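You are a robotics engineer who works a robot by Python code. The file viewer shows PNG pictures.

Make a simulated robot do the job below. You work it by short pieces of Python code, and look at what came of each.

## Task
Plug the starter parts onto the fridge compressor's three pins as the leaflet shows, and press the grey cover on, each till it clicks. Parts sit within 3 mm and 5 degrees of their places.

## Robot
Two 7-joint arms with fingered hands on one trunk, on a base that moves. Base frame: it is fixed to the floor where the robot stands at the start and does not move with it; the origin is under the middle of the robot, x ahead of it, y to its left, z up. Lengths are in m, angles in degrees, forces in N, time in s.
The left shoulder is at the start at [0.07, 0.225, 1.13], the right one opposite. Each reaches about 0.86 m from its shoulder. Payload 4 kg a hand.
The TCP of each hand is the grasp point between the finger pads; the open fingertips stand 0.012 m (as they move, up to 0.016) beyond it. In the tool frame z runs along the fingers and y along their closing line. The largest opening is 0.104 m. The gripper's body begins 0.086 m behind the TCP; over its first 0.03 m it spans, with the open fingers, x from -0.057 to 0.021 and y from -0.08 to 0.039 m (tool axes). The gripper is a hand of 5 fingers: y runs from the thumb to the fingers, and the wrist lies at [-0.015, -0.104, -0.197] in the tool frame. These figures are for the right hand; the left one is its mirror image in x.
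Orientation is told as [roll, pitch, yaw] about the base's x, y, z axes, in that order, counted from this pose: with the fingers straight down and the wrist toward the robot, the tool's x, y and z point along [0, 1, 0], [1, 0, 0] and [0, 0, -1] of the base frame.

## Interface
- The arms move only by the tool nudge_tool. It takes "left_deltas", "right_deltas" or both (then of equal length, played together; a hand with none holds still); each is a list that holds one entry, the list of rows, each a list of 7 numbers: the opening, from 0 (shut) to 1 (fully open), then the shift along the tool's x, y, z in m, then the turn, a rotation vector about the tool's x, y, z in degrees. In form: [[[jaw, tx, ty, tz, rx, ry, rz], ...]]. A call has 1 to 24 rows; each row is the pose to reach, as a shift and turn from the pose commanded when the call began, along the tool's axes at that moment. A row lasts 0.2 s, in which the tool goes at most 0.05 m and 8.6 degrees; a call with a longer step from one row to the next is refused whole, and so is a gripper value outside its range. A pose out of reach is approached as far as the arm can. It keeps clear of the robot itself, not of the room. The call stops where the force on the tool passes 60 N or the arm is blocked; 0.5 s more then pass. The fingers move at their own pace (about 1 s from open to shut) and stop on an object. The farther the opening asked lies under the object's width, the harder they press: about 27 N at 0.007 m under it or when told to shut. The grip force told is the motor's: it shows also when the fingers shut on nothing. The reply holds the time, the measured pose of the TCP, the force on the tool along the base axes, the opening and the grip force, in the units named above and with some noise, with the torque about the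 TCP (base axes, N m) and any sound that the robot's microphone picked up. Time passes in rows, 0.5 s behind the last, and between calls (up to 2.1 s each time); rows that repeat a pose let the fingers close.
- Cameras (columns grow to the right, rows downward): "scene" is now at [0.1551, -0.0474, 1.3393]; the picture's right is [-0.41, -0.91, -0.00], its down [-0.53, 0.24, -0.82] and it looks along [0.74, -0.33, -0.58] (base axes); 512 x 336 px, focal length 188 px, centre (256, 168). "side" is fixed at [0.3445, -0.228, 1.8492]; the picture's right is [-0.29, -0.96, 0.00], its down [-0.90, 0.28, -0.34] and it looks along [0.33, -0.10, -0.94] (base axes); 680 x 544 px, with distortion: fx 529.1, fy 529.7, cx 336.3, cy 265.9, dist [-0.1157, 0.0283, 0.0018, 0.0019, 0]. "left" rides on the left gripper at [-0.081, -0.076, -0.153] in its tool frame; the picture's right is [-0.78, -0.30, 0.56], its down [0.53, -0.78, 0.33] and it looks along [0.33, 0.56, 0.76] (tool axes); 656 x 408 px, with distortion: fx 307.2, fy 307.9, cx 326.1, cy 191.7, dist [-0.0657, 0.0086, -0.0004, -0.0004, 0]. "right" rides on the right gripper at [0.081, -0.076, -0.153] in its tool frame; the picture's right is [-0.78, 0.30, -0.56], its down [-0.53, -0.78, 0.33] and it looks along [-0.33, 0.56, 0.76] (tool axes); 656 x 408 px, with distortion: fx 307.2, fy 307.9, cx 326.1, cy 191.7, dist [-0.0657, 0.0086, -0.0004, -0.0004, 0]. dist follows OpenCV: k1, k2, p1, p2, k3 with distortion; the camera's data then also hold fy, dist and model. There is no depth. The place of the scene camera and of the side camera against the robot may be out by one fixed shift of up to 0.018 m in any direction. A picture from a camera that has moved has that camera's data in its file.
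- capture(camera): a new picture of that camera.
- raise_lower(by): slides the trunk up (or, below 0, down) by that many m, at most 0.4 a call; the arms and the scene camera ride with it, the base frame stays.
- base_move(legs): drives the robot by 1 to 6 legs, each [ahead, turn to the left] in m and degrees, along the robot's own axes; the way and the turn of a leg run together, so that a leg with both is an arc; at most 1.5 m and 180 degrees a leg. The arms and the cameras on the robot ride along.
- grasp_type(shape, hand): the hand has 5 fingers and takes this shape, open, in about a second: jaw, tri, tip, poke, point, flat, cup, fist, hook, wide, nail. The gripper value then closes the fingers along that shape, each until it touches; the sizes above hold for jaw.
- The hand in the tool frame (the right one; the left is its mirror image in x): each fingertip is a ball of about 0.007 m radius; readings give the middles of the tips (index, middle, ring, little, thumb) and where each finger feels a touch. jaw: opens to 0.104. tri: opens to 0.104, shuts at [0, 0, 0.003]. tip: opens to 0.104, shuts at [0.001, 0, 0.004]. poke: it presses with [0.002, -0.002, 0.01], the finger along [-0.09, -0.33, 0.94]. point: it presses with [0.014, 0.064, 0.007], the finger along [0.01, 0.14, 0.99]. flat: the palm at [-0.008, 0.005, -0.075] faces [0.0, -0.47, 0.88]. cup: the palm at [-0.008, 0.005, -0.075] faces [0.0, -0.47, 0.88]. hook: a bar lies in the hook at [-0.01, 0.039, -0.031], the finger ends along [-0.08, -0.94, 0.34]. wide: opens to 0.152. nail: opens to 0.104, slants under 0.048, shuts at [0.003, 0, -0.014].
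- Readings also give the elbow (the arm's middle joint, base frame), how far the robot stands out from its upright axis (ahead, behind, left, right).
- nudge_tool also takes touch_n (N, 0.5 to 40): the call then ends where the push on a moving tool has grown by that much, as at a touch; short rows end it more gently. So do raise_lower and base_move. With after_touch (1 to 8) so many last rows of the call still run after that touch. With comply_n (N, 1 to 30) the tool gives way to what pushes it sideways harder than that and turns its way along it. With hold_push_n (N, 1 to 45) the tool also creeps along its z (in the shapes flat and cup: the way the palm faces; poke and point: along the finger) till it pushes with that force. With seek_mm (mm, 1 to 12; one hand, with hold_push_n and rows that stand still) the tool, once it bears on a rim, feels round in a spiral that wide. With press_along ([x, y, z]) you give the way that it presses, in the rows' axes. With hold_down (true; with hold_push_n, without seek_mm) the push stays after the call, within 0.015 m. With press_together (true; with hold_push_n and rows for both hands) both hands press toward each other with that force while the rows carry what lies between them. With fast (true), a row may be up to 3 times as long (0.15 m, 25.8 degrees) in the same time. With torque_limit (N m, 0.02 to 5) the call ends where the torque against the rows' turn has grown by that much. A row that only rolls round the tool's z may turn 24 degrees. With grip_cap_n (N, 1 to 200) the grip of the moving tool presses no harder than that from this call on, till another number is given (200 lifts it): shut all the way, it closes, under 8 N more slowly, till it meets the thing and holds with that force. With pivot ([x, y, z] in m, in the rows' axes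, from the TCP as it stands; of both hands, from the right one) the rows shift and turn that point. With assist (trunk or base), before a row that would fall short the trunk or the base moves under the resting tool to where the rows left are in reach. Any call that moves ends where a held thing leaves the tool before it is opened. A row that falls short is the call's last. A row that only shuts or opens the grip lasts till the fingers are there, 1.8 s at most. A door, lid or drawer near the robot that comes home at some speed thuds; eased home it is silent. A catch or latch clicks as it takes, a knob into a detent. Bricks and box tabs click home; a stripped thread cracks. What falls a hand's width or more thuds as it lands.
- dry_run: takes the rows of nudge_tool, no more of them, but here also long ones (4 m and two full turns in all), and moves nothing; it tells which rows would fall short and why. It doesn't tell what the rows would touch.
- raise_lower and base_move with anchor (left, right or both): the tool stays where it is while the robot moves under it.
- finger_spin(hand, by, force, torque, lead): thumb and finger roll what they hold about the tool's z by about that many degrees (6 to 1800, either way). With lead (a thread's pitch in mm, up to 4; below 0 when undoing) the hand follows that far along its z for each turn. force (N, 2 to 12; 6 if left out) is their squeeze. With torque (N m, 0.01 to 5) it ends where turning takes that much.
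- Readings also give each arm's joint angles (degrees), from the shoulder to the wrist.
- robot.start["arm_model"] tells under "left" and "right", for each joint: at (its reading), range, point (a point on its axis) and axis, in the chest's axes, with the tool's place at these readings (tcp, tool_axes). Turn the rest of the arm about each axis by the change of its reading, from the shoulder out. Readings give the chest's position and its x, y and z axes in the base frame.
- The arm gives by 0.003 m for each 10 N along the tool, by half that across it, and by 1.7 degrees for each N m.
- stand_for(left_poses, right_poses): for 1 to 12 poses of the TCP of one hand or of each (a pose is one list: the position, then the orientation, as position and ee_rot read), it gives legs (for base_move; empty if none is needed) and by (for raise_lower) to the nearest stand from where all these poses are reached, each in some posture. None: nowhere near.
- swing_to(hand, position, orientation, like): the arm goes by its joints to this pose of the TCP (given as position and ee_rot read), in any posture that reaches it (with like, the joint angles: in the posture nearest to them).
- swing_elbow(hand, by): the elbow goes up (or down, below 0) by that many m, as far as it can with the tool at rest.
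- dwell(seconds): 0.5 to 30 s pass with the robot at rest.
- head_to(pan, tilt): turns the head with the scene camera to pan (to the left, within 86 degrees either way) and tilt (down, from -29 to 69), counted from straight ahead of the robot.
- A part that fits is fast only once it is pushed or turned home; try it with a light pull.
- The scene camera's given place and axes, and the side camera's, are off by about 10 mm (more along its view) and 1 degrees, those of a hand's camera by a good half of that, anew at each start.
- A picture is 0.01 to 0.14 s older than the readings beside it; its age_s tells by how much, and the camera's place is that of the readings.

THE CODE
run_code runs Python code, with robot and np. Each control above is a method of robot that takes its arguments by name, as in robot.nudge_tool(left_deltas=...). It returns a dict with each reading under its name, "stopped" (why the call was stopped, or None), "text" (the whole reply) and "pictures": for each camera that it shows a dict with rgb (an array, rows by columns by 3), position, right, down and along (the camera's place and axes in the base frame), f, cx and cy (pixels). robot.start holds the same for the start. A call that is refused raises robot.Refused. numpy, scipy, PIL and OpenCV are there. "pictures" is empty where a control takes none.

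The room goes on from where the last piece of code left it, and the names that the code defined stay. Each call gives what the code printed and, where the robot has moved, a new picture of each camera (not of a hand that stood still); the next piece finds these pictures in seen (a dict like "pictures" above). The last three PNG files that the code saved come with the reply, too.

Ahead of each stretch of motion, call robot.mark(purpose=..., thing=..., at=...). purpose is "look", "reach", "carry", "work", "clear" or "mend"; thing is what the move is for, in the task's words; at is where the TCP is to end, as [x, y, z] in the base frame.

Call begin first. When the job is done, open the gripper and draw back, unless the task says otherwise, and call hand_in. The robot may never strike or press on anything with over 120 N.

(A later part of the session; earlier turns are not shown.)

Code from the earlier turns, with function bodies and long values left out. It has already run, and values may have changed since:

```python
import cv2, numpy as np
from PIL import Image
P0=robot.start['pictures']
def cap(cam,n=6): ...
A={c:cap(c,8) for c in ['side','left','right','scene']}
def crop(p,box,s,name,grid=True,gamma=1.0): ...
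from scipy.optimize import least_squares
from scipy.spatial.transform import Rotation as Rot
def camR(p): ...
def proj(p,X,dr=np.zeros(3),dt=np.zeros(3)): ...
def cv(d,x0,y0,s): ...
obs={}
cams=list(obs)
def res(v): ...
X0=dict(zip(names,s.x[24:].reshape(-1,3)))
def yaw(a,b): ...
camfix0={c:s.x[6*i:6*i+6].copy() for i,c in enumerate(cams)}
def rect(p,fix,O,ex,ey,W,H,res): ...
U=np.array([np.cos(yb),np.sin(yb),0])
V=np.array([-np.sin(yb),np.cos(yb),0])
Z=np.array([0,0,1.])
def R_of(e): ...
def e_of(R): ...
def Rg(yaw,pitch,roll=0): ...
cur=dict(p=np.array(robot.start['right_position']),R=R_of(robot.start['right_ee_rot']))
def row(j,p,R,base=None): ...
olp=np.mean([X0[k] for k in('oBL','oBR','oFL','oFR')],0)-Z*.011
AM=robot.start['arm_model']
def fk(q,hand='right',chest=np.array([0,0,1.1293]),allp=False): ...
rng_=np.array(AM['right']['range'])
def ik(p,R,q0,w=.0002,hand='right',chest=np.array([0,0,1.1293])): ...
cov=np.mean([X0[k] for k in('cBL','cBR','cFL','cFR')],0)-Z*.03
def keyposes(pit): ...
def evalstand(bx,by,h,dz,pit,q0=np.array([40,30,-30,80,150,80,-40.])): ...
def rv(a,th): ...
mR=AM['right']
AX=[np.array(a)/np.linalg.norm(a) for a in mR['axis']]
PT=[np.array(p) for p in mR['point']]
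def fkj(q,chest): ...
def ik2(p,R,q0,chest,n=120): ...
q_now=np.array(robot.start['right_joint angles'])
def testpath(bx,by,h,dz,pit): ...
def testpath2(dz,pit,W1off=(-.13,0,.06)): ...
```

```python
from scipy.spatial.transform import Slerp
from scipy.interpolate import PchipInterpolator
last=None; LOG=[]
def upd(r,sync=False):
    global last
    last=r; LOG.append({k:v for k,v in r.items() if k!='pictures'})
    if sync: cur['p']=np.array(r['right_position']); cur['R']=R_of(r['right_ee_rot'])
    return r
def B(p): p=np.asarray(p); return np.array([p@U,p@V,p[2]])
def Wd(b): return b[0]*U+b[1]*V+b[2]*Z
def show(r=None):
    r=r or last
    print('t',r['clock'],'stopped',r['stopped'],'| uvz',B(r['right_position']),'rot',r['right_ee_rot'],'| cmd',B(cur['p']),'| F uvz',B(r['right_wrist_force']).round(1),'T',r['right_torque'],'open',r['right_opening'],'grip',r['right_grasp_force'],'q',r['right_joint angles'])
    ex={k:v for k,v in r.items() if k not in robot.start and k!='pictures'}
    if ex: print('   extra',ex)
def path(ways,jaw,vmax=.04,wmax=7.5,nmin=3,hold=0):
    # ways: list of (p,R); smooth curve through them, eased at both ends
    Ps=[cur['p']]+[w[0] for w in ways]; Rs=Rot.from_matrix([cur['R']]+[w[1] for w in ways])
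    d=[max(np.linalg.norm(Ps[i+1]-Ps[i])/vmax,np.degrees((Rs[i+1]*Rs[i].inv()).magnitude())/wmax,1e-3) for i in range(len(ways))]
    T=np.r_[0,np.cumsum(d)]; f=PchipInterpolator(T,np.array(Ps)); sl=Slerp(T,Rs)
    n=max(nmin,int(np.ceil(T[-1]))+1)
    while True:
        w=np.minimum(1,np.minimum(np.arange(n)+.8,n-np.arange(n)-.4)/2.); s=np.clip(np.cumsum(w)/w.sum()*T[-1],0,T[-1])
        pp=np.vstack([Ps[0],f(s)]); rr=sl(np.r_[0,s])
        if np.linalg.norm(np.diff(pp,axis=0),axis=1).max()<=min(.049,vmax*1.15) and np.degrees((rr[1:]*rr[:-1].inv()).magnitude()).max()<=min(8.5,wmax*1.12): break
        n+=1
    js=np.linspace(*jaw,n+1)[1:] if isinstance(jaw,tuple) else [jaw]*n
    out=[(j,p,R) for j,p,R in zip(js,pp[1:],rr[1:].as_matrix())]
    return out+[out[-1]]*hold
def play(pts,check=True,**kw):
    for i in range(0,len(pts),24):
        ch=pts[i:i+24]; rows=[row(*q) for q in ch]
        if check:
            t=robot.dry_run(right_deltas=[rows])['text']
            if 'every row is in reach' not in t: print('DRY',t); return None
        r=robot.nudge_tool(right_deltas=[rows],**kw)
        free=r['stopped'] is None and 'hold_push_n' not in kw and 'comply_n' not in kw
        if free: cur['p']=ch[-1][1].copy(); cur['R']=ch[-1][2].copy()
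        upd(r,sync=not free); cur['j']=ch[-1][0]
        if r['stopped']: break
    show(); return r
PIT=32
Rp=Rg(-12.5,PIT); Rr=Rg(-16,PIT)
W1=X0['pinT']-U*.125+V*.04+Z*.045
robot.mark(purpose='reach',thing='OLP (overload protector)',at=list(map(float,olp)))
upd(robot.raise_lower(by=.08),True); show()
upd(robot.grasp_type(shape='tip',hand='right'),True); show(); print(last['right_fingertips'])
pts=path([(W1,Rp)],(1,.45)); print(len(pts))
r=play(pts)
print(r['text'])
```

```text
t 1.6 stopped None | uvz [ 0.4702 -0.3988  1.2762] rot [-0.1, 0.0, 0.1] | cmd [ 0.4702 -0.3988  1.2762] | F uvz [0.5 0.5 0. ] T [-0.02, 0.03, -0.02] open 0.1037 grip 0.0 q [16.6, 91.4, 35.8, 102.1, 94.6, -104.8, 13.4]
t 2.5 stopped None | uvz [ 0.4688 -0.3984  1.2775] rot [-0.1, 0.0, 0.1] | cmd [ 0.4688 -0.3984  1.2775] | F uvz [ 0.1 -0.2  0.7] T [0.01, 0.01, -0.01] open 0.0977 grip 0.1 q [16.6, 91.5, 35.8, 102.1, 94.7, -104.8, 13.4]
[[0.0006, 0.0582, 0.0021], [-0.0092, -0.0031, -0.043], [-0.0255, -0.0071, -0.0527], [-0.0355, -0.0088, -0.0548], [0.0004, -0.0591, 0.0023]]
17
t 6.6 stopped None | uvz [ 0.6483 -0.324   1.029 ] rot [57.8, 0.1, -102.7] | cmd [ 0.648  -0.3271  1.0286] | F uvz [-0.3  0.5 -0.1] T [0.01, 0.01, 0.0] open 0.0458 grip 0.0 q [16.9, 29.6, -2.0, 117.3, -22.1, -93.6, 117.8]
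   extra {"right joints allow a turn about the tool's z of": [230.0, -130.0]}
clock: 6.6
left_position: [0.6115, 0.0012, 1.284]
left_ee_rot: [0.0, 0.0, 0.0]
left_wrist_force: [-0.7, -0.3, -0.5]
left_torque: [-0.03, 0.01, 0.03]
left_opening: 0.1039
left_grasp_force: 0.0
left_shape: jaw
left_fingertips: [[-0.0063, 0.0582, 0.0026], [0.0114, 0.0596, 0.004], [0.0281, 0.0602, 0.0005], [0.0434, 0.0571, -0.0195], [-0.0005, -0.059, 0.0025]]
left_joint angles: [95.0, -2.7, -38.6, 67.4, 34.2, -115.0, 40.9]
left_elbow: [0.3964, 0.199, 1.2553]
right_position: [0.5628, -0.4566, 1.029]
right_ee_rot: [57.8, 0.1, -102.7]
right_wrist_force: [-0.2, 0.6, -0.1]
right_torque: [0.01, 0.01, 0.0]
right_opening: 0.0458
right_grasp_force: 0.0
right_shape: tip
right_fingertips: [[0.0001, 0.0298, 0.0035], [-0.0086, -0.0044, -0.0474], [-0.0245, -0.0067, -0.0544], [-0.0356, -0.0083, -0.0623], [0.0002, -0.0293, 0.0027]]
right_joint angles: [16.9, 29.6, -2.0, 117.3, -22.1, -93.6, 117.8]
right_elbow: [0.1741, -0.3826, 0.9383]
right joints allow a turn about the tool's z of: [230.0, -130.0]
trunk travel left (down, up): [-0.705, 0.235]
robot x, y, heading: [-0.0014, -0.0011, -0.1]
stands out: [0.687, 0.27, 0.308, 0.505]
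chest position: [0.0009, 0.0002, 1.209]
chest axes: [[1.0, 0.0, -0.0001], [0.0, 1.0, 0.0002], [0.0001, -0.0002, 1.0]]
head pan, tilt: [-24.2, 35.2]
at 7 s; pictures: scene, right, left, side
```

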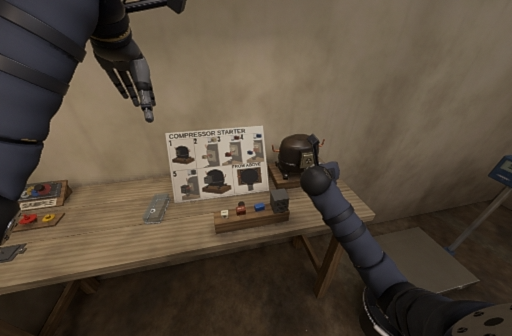

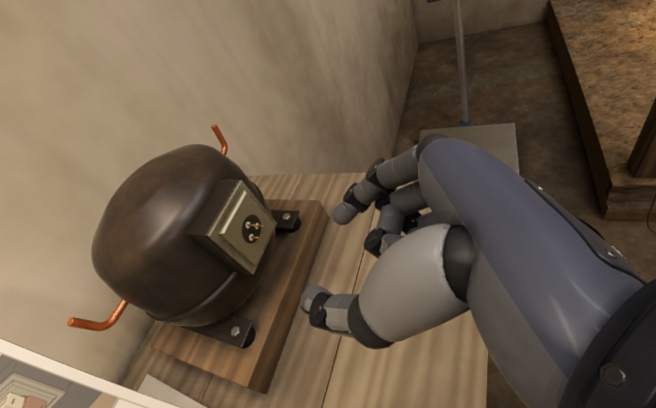

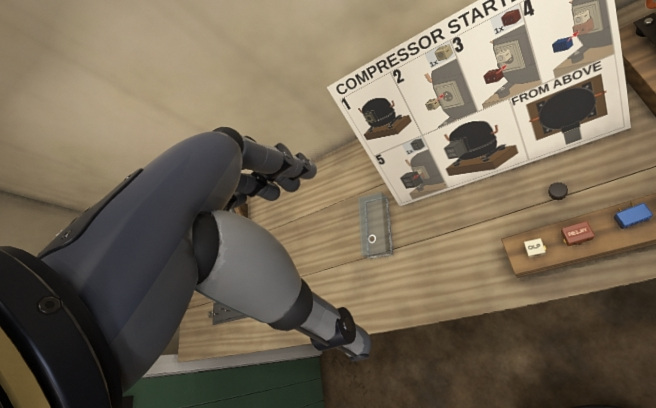

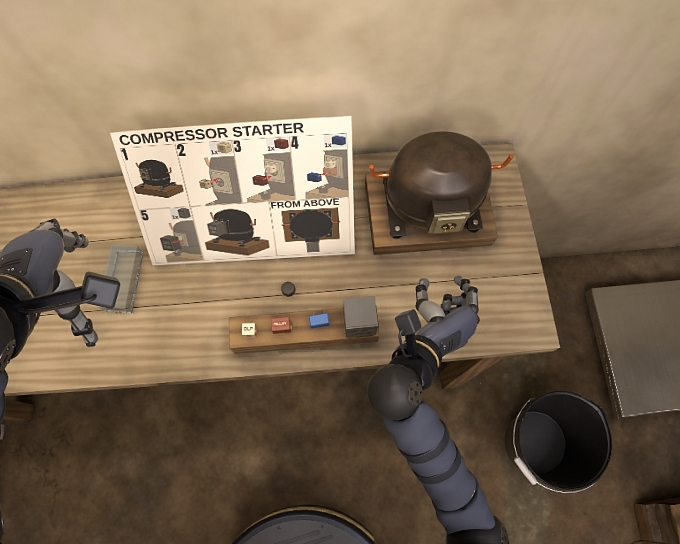

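```python
def tcp_from_cam(p):
    # nominal mount of right camera in tool frame
    Rc=camR(p); Rt=Rc@MOUNT_R.T
    return p['position']-Rt@MOUNT_T,Rt
p=P0['right']; Rt=R_of(robot.start['right_ee_rot'])
print(Rt.T@camR(p),Rt.T@(p['position']-robot.start['right_position']))
pl=P0['left']; Rt=R_of(robot.start['left_ee_rot'])
print(Rt.T@camR(pl),Rt.T@(pl['position']-robot.start['left_position']))
for i in range(5):
    q=robot.capture(camera='right')['pictures']['right']; print(q['position'],q['along'],q['age_s'])
V1=cap('right',8); V1s=cap('side',6); V1l=cap('left',8)
Rt=R_of(last['right_ee_rot']); print(Rt.T@camR(V1),Rt.T@(V1['position']-last['right_position']))
crop(V1,(180,165,310,290),10,'a.png',gamma=.7)
crop(V1,(50,110,400,408),4,'b.png',gamma=.7)
crop(V1s,(360,260,500,400),8,'c.png',gamma=.7)
```

```text
[[-0.7784 -0.533  -0.3318]
 [ 0.2952 -0.7771  0.5559]
 [-0.5541  0.3347  0.7622]] [ 0.0814 -0.0763 -0.1516]
[[-0.7758  0.5356  0.3335]
 [-0.2971 -0.7764  0.5558]
 [ 0.5566  0.3321  0.7615]] [-0.0811 -0.0758 -0.1542]
[ 0.4946 -0.3628  1.179 ] [ 0.3339 -0.6436 -0.6888] 0.049
[ 0.4946 -0.3628  1.179 ] [ 0.3339 -0.6436 -0.6888] 0.049
[ 0.4946 -0.3628  1.179 ] [ 0.3339 -0.6436 -0.6888] 0.049
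[ 0.4946 -0.3628  1.179 ] [ 0.3339 -0.6436 -0.6888] 0.049
[ 0.4946 -0.3628  1.179 ] [ 0.3339 -0.6436 -0.6888] 0.049
[[-0.7754 -0.5366 -0.333 ]
 [ 0.2984 -0.7761  0.5556]
 [-0.5565  0.3314  0.7618]] [ 0.0804 -0.0768 -0.1536]
at 7 s; pictures: a.png, b.png, c.png
```

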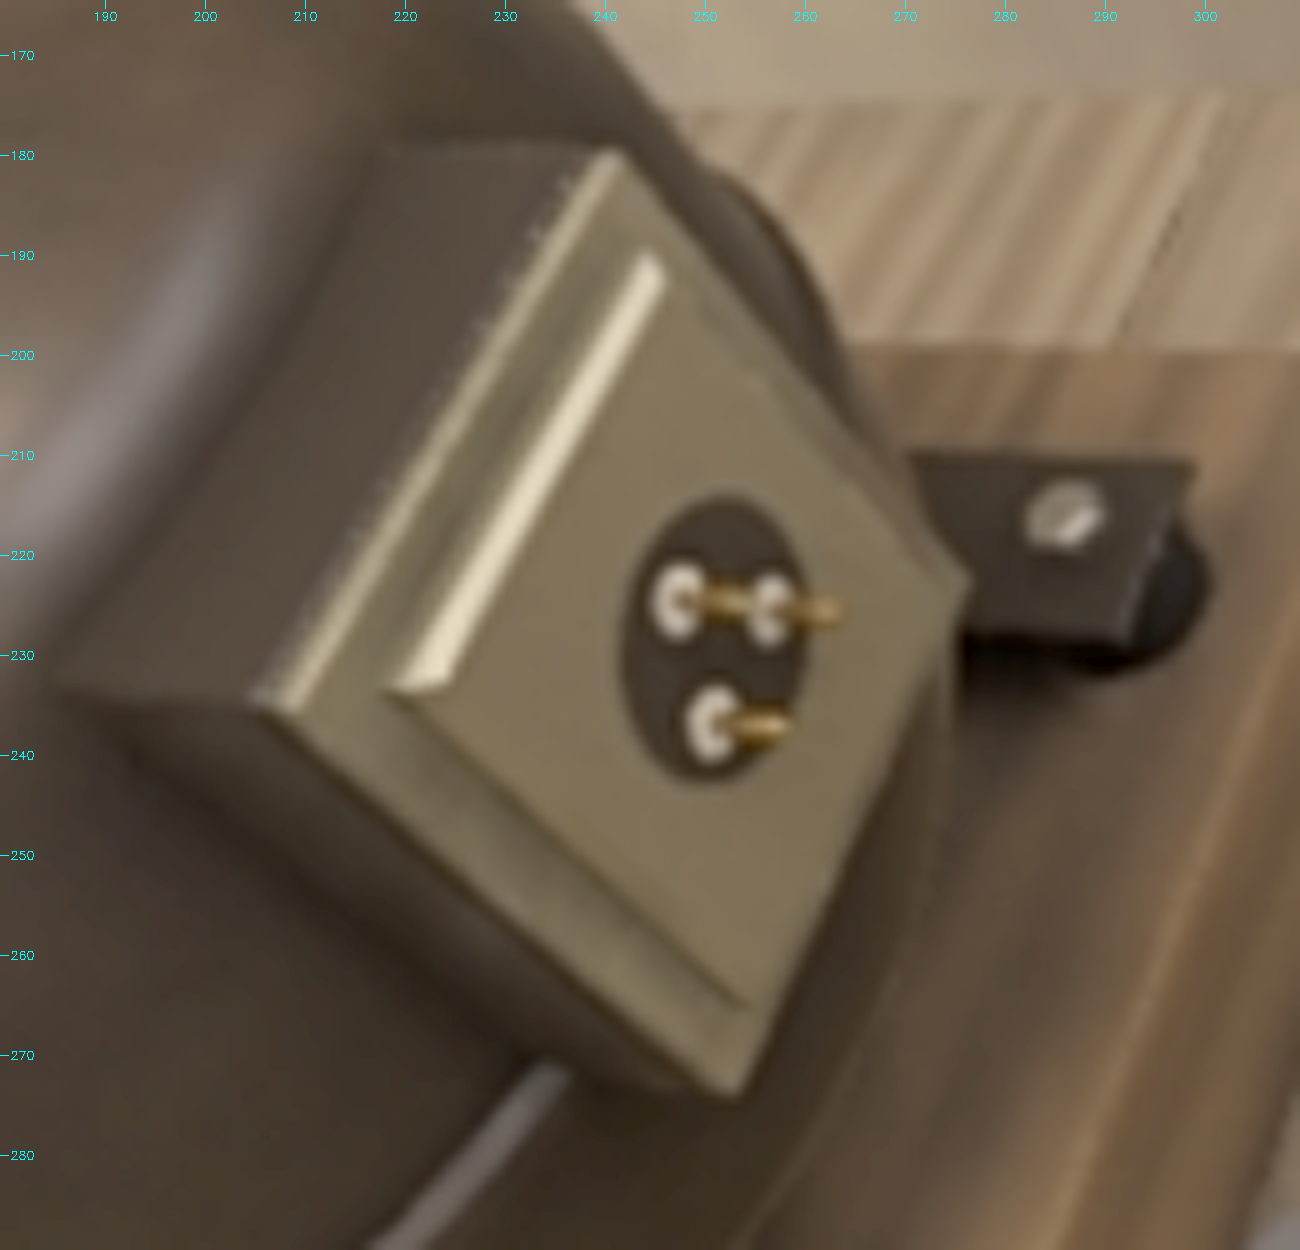

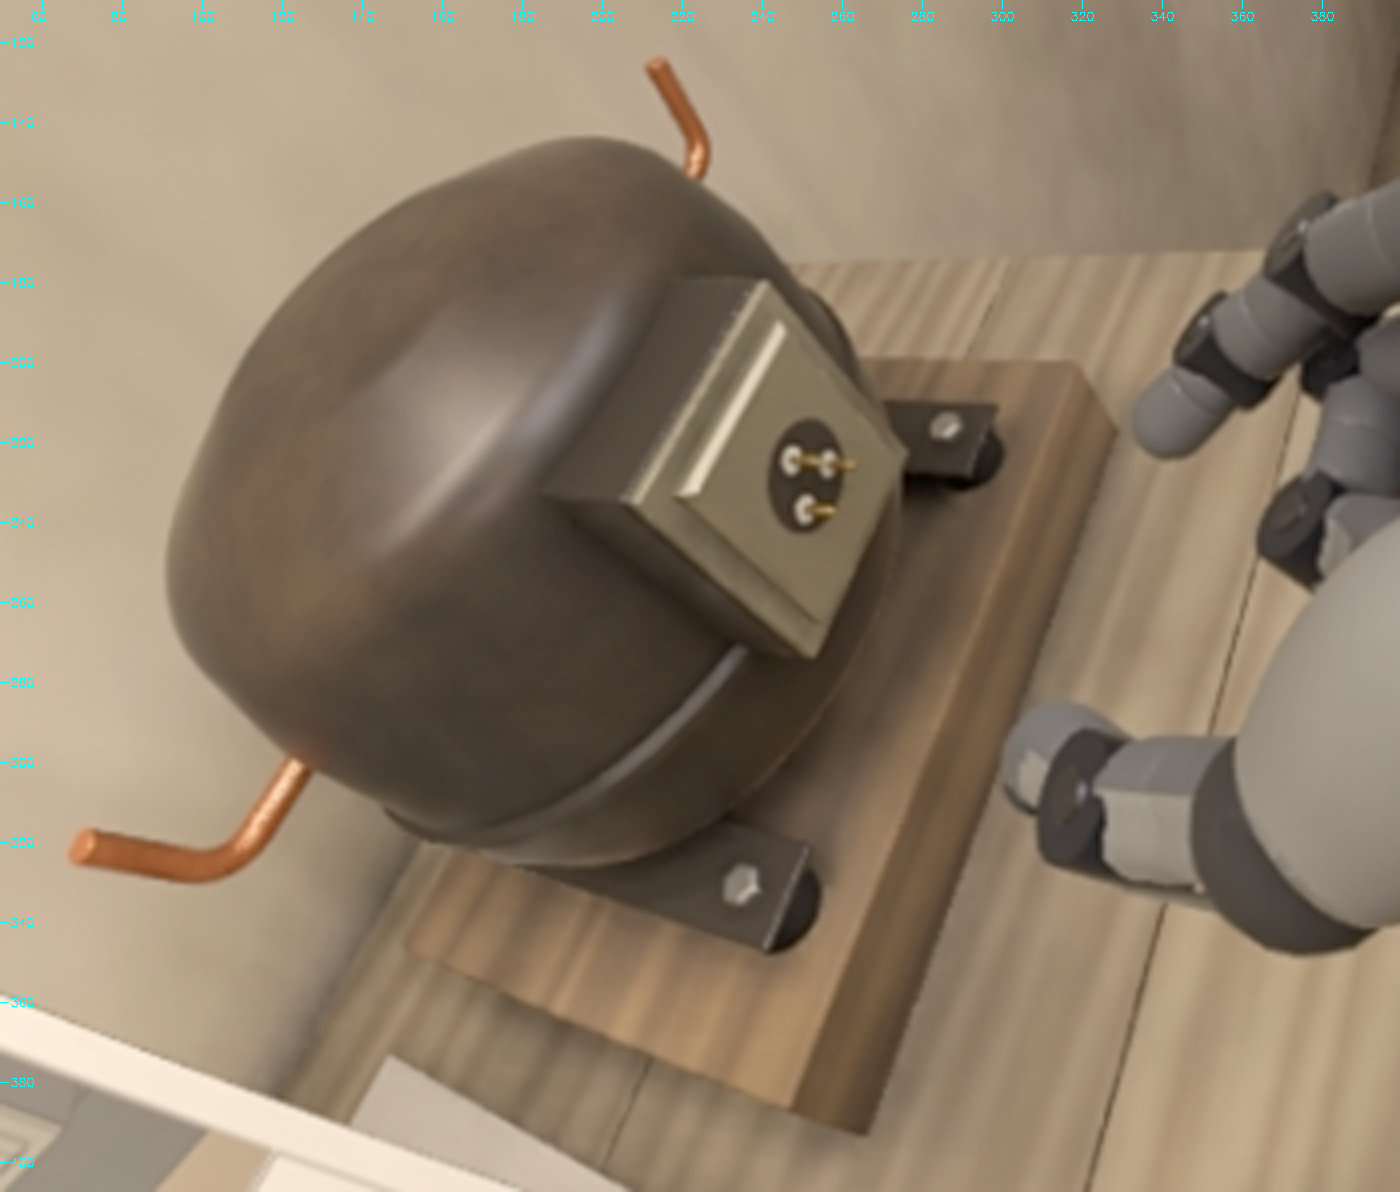

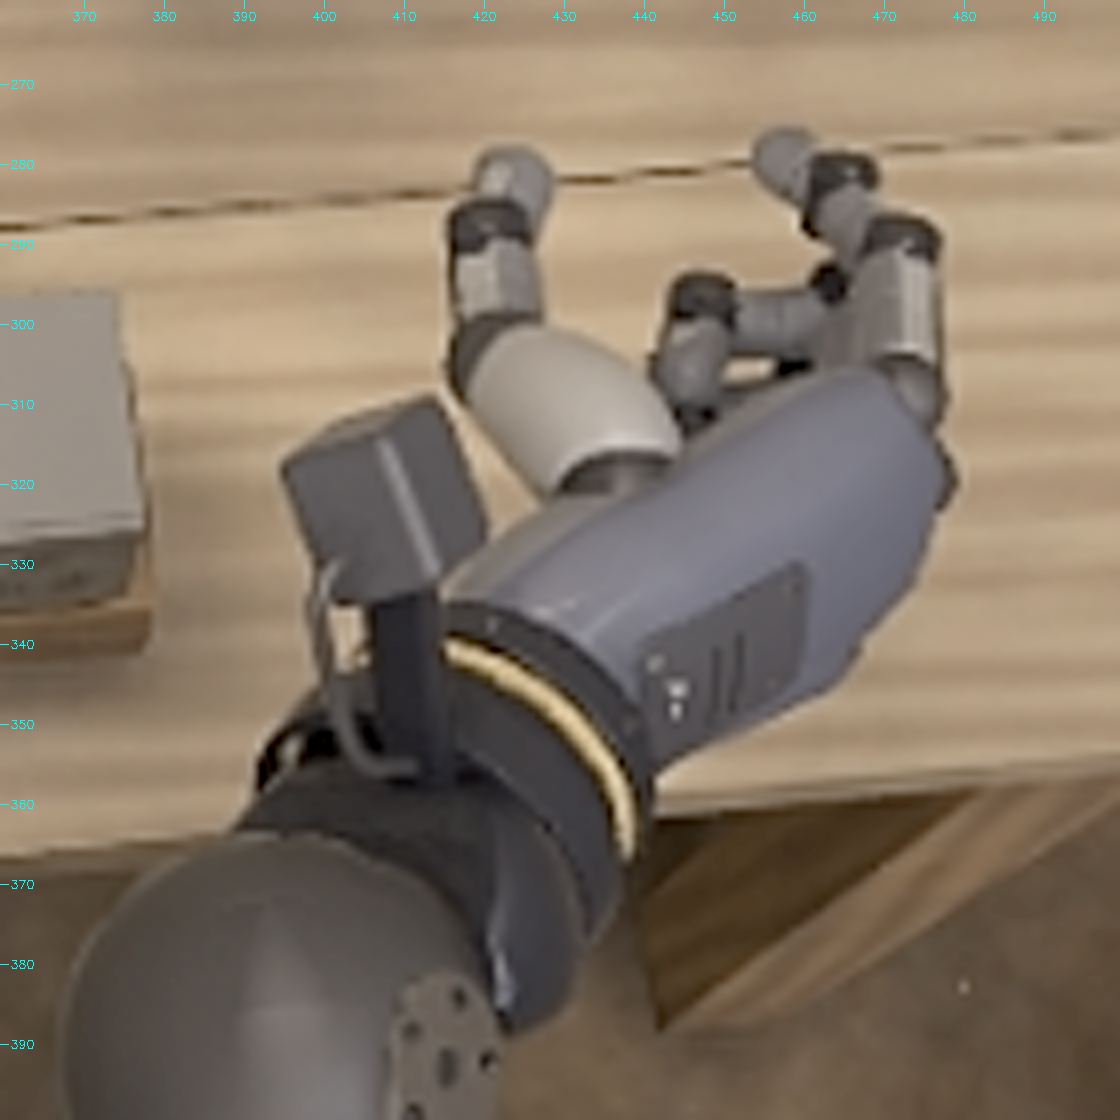

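```python
MOUNT_T=np.array([.081,-.076,-.153])
M=np.array([[-0.7758,-0.5356,-0.3335],[0.2971,-0.7764,0.5558],[-0.5566,0.3321,0.7615]]); u_,s_,vt_=np.linalg.svd(M); MOUNT_R=u_@vt_
VIEWS=[dict(cam=c,p=A[c],obs=dict(obs[c]),known=[]) for c in cams]
o=cv(dict(TL=(296,712),TR=(622,162),BR=(972,580),BL=(735,1098),pinT=(679,600),pinL=(712,723),pinR=(770,608),boR=(1065,515)),180,165,10)
o.update(cv(dict(pL=(84,848),pR=(657,66),boL=(741,885),wFL=(790,1105),wbFL=(866,1136),wFR=(1074,362),wbFR=(1119,428)),50,110,4))
tp,tR=tcp_from_cam(V1); print(B(tp),e_of(tR))
ft=np.array(last['right_fingertips']); k=cv(dict(i=(1171,420),t=(1058,758)),50,110,4); ks=cv(dict(i=(787,162),t=(514,185)),360,260,8)
VIEWS.append(dict(cam='right',p=V1,obs=o,known=[(tp+tR@ft[0],k['i'],.8),(tp+tR@ft[4],k['t'],1.)]))
VIEWS.append(dict(cam='side',p=V1s,obs={},known=[(tp+tR@ft[0],ks['i'],.5),(tp+tR@ft[4],ks['t'],.5)]))
LEVEL=[('sFL','sFR'),('sFL','sBL'),('boL','boR'),('pL','pR'),('sbFL','wbFR'),('sbFL','wbFL'),('sbFL','sbFR'),('lTL','lTR'),('TL','TR'),('BL','BR'),('pinL','pinR')]
XX=dict(X0); FIX=dict(camfix0)
def BA(verbose=True):
    global XX,FIX
    names=sorted({k for v in VIEWS for k in v['obs']}); idx={k:i for i,k in enumerate(names)}
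    def res(v,lab=False):
        X=v[24:].reshape(-1,3); out=[]; L=[]
        for n,w in enumerate(VIEWS):
            i=cams.index(w['cam']); dr=v[6*i:6*i+3]; dt=v[6*i+3:6*i+6]
            ks=list(w['obs'])
            if ks:
                e=(proj(w['p'],X[[idx[k] for k in ks]],dr,dt)-np.array([w['obs'][k] for k in ks])); out+=list(e.ravel()/.45); L+=[(n,k,x) for k,x in zip(ks,e)]
            for P,uv,sg in w['known']:
                e=proj(w['p'],P,dr,dt)[0]-uv; out+=list(e/sg); L.append((n,'known',e))
        if lab: return L
        for i,c in enumerate(cams):
            h=c in('left','right'); out+=list(v[6*i:6*i+3]/np.radians(.4 if h else .7))+list(v[6*i+3:6*i+6]/(.004 if h else .012))
        for a,b in LEVEL:
            if a in idx and b in idx: out.append((X[idx[a],2]-X[idx[b],2])/.0005)
        return np.array(out)
    v0=np.r_[np.concatenate([FIX[c] for c in cams]),np.concatenate([XX.get(k,np.array([.6,-.35,.9])) for k in names])]
    s=least_squares(res,v0,loss='soft_l1',f_scale=1.5,x_scale='jac')
    XX=dict(zip(names,s.x[24:].reshape(-1,3))); FIX={c:s.x[6*i:6*i+6].copy() for i,c in enumerate(cams)}
    C=np.linalg.inv(s.jac.T@s.jac); sd=np.sqrt(np.diag(C))
    print('rms',np.sqrt(np.mean(s.fun**2)))
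    for i,c in enumerate(cams): print(c,np.degrees(FIX[c][:3]),FIX[c][3:],'sd',np.degrees(sd[6*i:6*i+3]).round(2),sd[6*i+3:6*i+6])
    for n,k,e in res(s.x,True):
        if np.linalg.norm(e)>1 or k=='known': print('  res',n,k,e.round(1))
    if verbose:
        for k in names: print(k,B(XX[k]),sd[24+3*idx[k]:27+3*idx[k]])
BA()
def pj(p,cam,X): return proj(p,X,FIX[cam][:3],FIX[cam][3:])
def ray(p,cam,uv):
    d=p.get('dist',np.zeros(5)); K=np.array([[p['f'],0,p['cx']],[0,p.get('fy',p['f']),p['cy']],[0,0,1]])
    xy=cv2.undistortPoints(np.array(uv,float).reshape(1,1,2),K,np.array(d,float))[0,0]
    R=camR(p); C=p['position']+R@FIX[cam][3:]; R=R@Rot.from_rotvec(FIX[cam][:3]).as_matrix()
    r=R@np.r_[xy,1]; return C,r/np.linalg.norm(r)
def onplane(p,cam,uv,n,d):
    C,r=ray(p,cam,uv); return C+r*(d-C@n)/(r@n)
```

```text
[ 0.6475 -0.3232  1.0288] [  57.7895    0.0674 -102.6297]
rms 0.5325068628061959
side [ 0.1623 -0.7217  0.4309] [-0.0045 -0.002   0.0172] sd [0.2  0.17 0.19] [0.0029 0.003  0.0028]
right [-0.0065 -0.0589 -0.3253] [-0.0036 -0.0017  0.    ] sd [0.07 0.07 0.18] [0.0005 0.0007 0.0018]
left [-0.3888 -0.1699  0.2224] [ 0.0017  0.0014 -0.0039] sd [0.26 0.25 0.19] [0.0025 0.0023 0.002 ]
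scene [0.97   0.5005 0.5835] [-0.0091  0.0177 -0.0005] sd [0.34 0.28 0.23] [0.0038 0.0045 0.003 ]
  res 0 wFL [ 0.8 -0.7]
  res 4 known [ 0.  -0.4]
  res 4 known [0.2 0.3]
  res 5 known [ 1.5 -0.3]
  res 5 known [-0.5  0. ]
BL [ 0.771  -0.3311  0.9451] [0.0014 0.0011 0.0022]
BR [ 0.771  -0.3935  0.9452] [0.0013 0.0013 0.0022]
TL [ 0.7706 -0.3313  1.0173] [0.0013 0.001  0.0018]
TR [ 0.7706 -0.3927  1.0172] [0.0012 0.0012 0.0018]
bBL [ 0.6466 -0.101   0.8982] [0.0016 0.0011 0.0026]
bBR [ 0.6493 -0.1351  0.8987] [0.0018 0.0011 0.0032]
bFL [ 0.6281 -0.1023  0.897 ] [0.0015 0.0011 0.0026]
bFR [ 0.6301 -0.1365  0.8989] [0.0017 0.0011 0.0032]
boL [ 0.8103 -0.2837  0.8885] [0.0018 0.001  0.0026]
boR [ 0.8106 -0.4398  0.8886] [0.0015 0.0016 0.0026]
cBL [ 0.6601 -0.1655  0.9428] [0.0016 0.001  0.0027]
cBR [ 0.6605 -0.2205  0.9422] [0.0015 0.001  0.0027]
cFL [ 0.6076 -0.1651  0.9412] [0.0014 0.001  0.0027]
cFR [ 0.608  -0.2202  0.94  ] [0.0014 0.001  0.0027]
cap [ 0.7237 -0.0607  0.838 ] [0.002  0.0012 0.0031]
cbFL [ 0.6064 -0.1654  0.8794] [0.0016 0.0011 0.0031]
cbFR [ 0.6065 -0.2196  0.8779] [0.0015 0.0011 0.0032]
lBL [0.7989 0.2171 0.8309] [0.0095 0.0048 0.0176]
lBR [ 0.7873 -0.1993  0.8296] [0.002  0.0011 0.0031]
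lTL [0.9491 0.2146 1.0866] [0.0039 0.002  0.003 ]
lTR [ 0.9382 -0.2034  1.0866] [0.0026 0.0015 0.003 ]
oBL [0.6439 0.0222 0.8976] [0.0019 0.0014 0.0029]
oBR [ 0.6424 -0.0013  0.8975] [0.0018 0.0013 0.0028]
oFL [0.6221 0.0235 0.8974] [0.0018 0.0014 0.0028]
oFR [0.6208 0.0003 0.8964] [0.0018 0.0013 0.0028]
pL [ 0.879  -0.2337  1.0152] [0.0018 0.001  0.0018]
pR [ 0.8787 -0.4894  1.0152] [0.0015 0.0015 0.0018]
pinL [ 0.7647 -0.355   0.9784] [0.0013 0.0011 0.002 ]
pinR [ 0.7649 -0.3683  0.9783] [0.0012 0.0011 0.002 ]
pinT [ 0.765  -0.3617  0.9896] [0.0014 0.0012 0.0021]
rBL [ 0.647  -0.0314  0.9007] [0.0017 0.0012 0.0027]
rBR [ 0.6476 -0.0643  0.9009] [0.0016 0.0011 0.0027]
rFL [ 0.6245 -0.032   0.8997] [0.0017 0.0012 0.0027]
rFR [ 0.625  -0.0647  0.9006] [0.0016 0.0012 0.0026]
sBL [0.6627 0.0515 0.8745] [0.002  0.0015 0.0028]
sFL [0.6041 0.0508 0.8742] [0.0019 0.0015 0.0028]
sFR [ 0.6039 -0.2269  0.8743] [0.0013 0.0011 0.0028]
sbFL [0.6039 0.0509 0.8243] [0.0019 0.0016 0.0029]
sbFR [ 0.6047 -0.2273  0.8243] [0.0013 0.0011 0.0029]
wFL [ 0.7872 -0.2381  0.8599] [0.0025 0.001  0.0038]
wFR [ 0.785  -0.4852  0.867 ] [0.0017 0.0024 0.0034]
wbFL [ 0.7837 -0.2377  0.8243] [0.0017 0.001  0.0029]
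wbFR [ 0.7846 -0.4862  0.8243] [0.0014 0.0018 0.0029]
at 7 s; pictures: none, as the robot has not moved
```

```python
olp=np.mean([XX[k] for k in('oBL','oBR','oFL','oFR')],0)-Z*.011
cur['p'],cur['R']=tcp_from_cam(V1)
robot.mark(purpose='reach',thing='OLP (overload protector)',at=list(map(float,olp)))
pts=path([(Wd([.625,-.12,1.005]),Rg(-14,PIT)),(olp-U*.025+Z*.04,Rr)],(.45,.42)); print(len(pts))
r=play(pts)
V2=cap('right',8); V2s=cap('side',6); ft2=np.array(last['right_fingertips'])
tp,tR=tcp_from_cam(V2); print(B(tp),e_of(tR),ft2)
crop(V2,(220,40,440,330),5,'a.png',gamma=.8)
```

```text
10
t 9.1 stopped None | uvz [0.6059 0.0087 0.9255] rot [58.0, 0.0, -105.9] | cmd [0.6073 0.0112 0.9262] | F uvz [-0.5  0.3  1.6] T [0.0, 0.0, 0.03] open 0.0438 grip 0.1 q [31.6, -2.2, -46.4, 85.5, -47.9, -113.0, 148.9]
   extra {"right joints allow a turn about the tool's z of": [30.0, -360.0]}
[0.6054 0.0099 0.9258] [  57.9759   -0.0587 -105.9565] [[ 0.0005  0.0294  0.0045]
 [-0.0086 -0.0044 -0.0474]
 [-0.0245 -0.0067 -0.0544]
 [-0.0356 -0.0083 -0.0623]
 [ 0.0002 -0.0293  0.0027]]
at 9 s; pictures: scene, right, side, a.png
```

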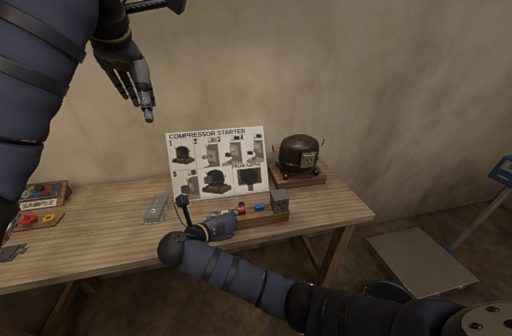

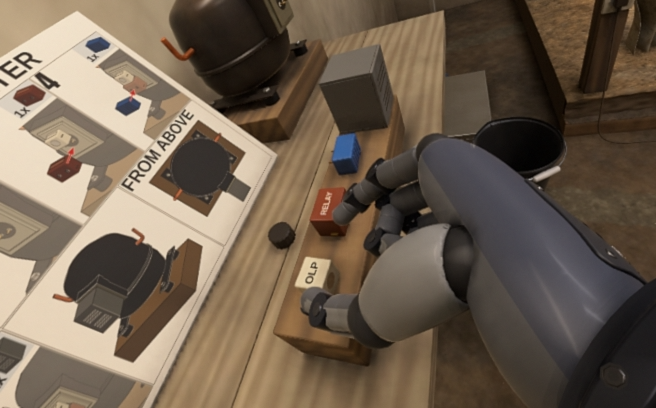

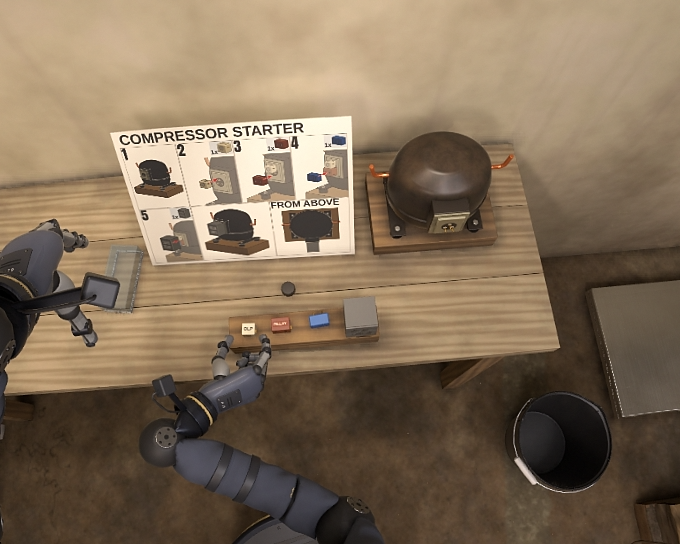

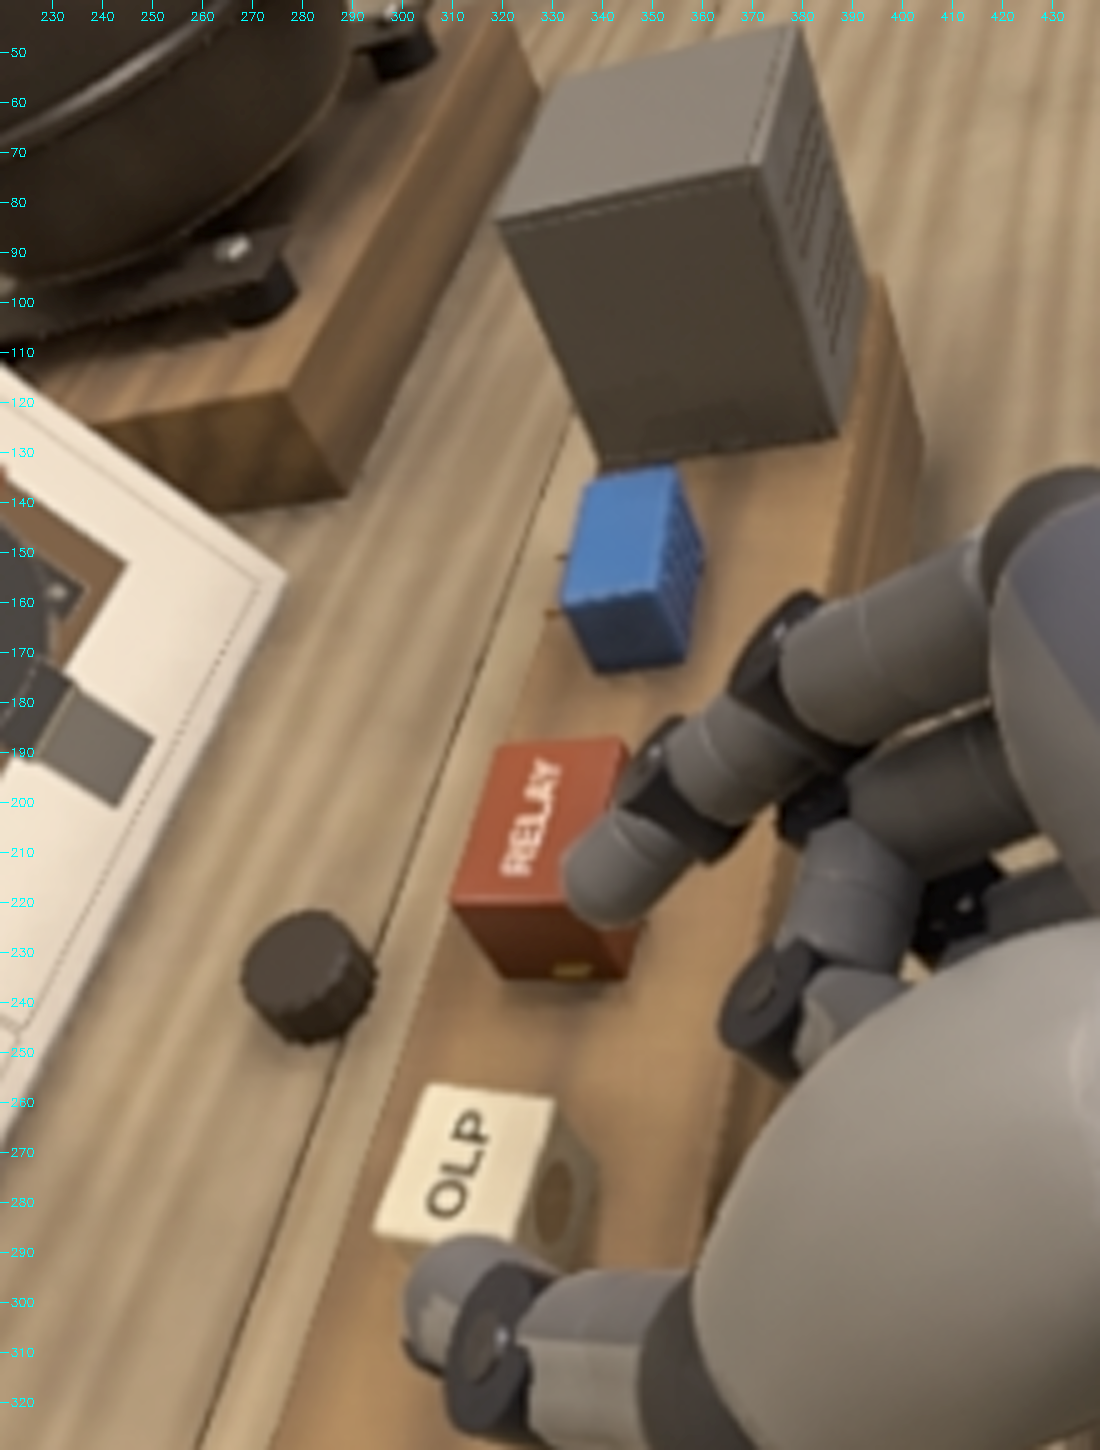

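```python
crop(V2,(280,125,380,305),8,'a.png',gamma=.8)
crop(V2s,(200,305,290,385),12,'b.png',gamma=.8)
O=XX['lTL']; ex=XX['lTR']-XX['lTL']; ex=-V; ey=XX['lBR']-XX['lTR']; ey/=np.linalg.norm(ey)
O=XX['lTR']-ex*.31+ey*.035
Image.fromarray(rect(V2,FIX['right'],O,ex,ey,.315,.27,.0002)).save('c.png')
```

```text
at 9 s; pictures: a.png, b.png, c.png
```

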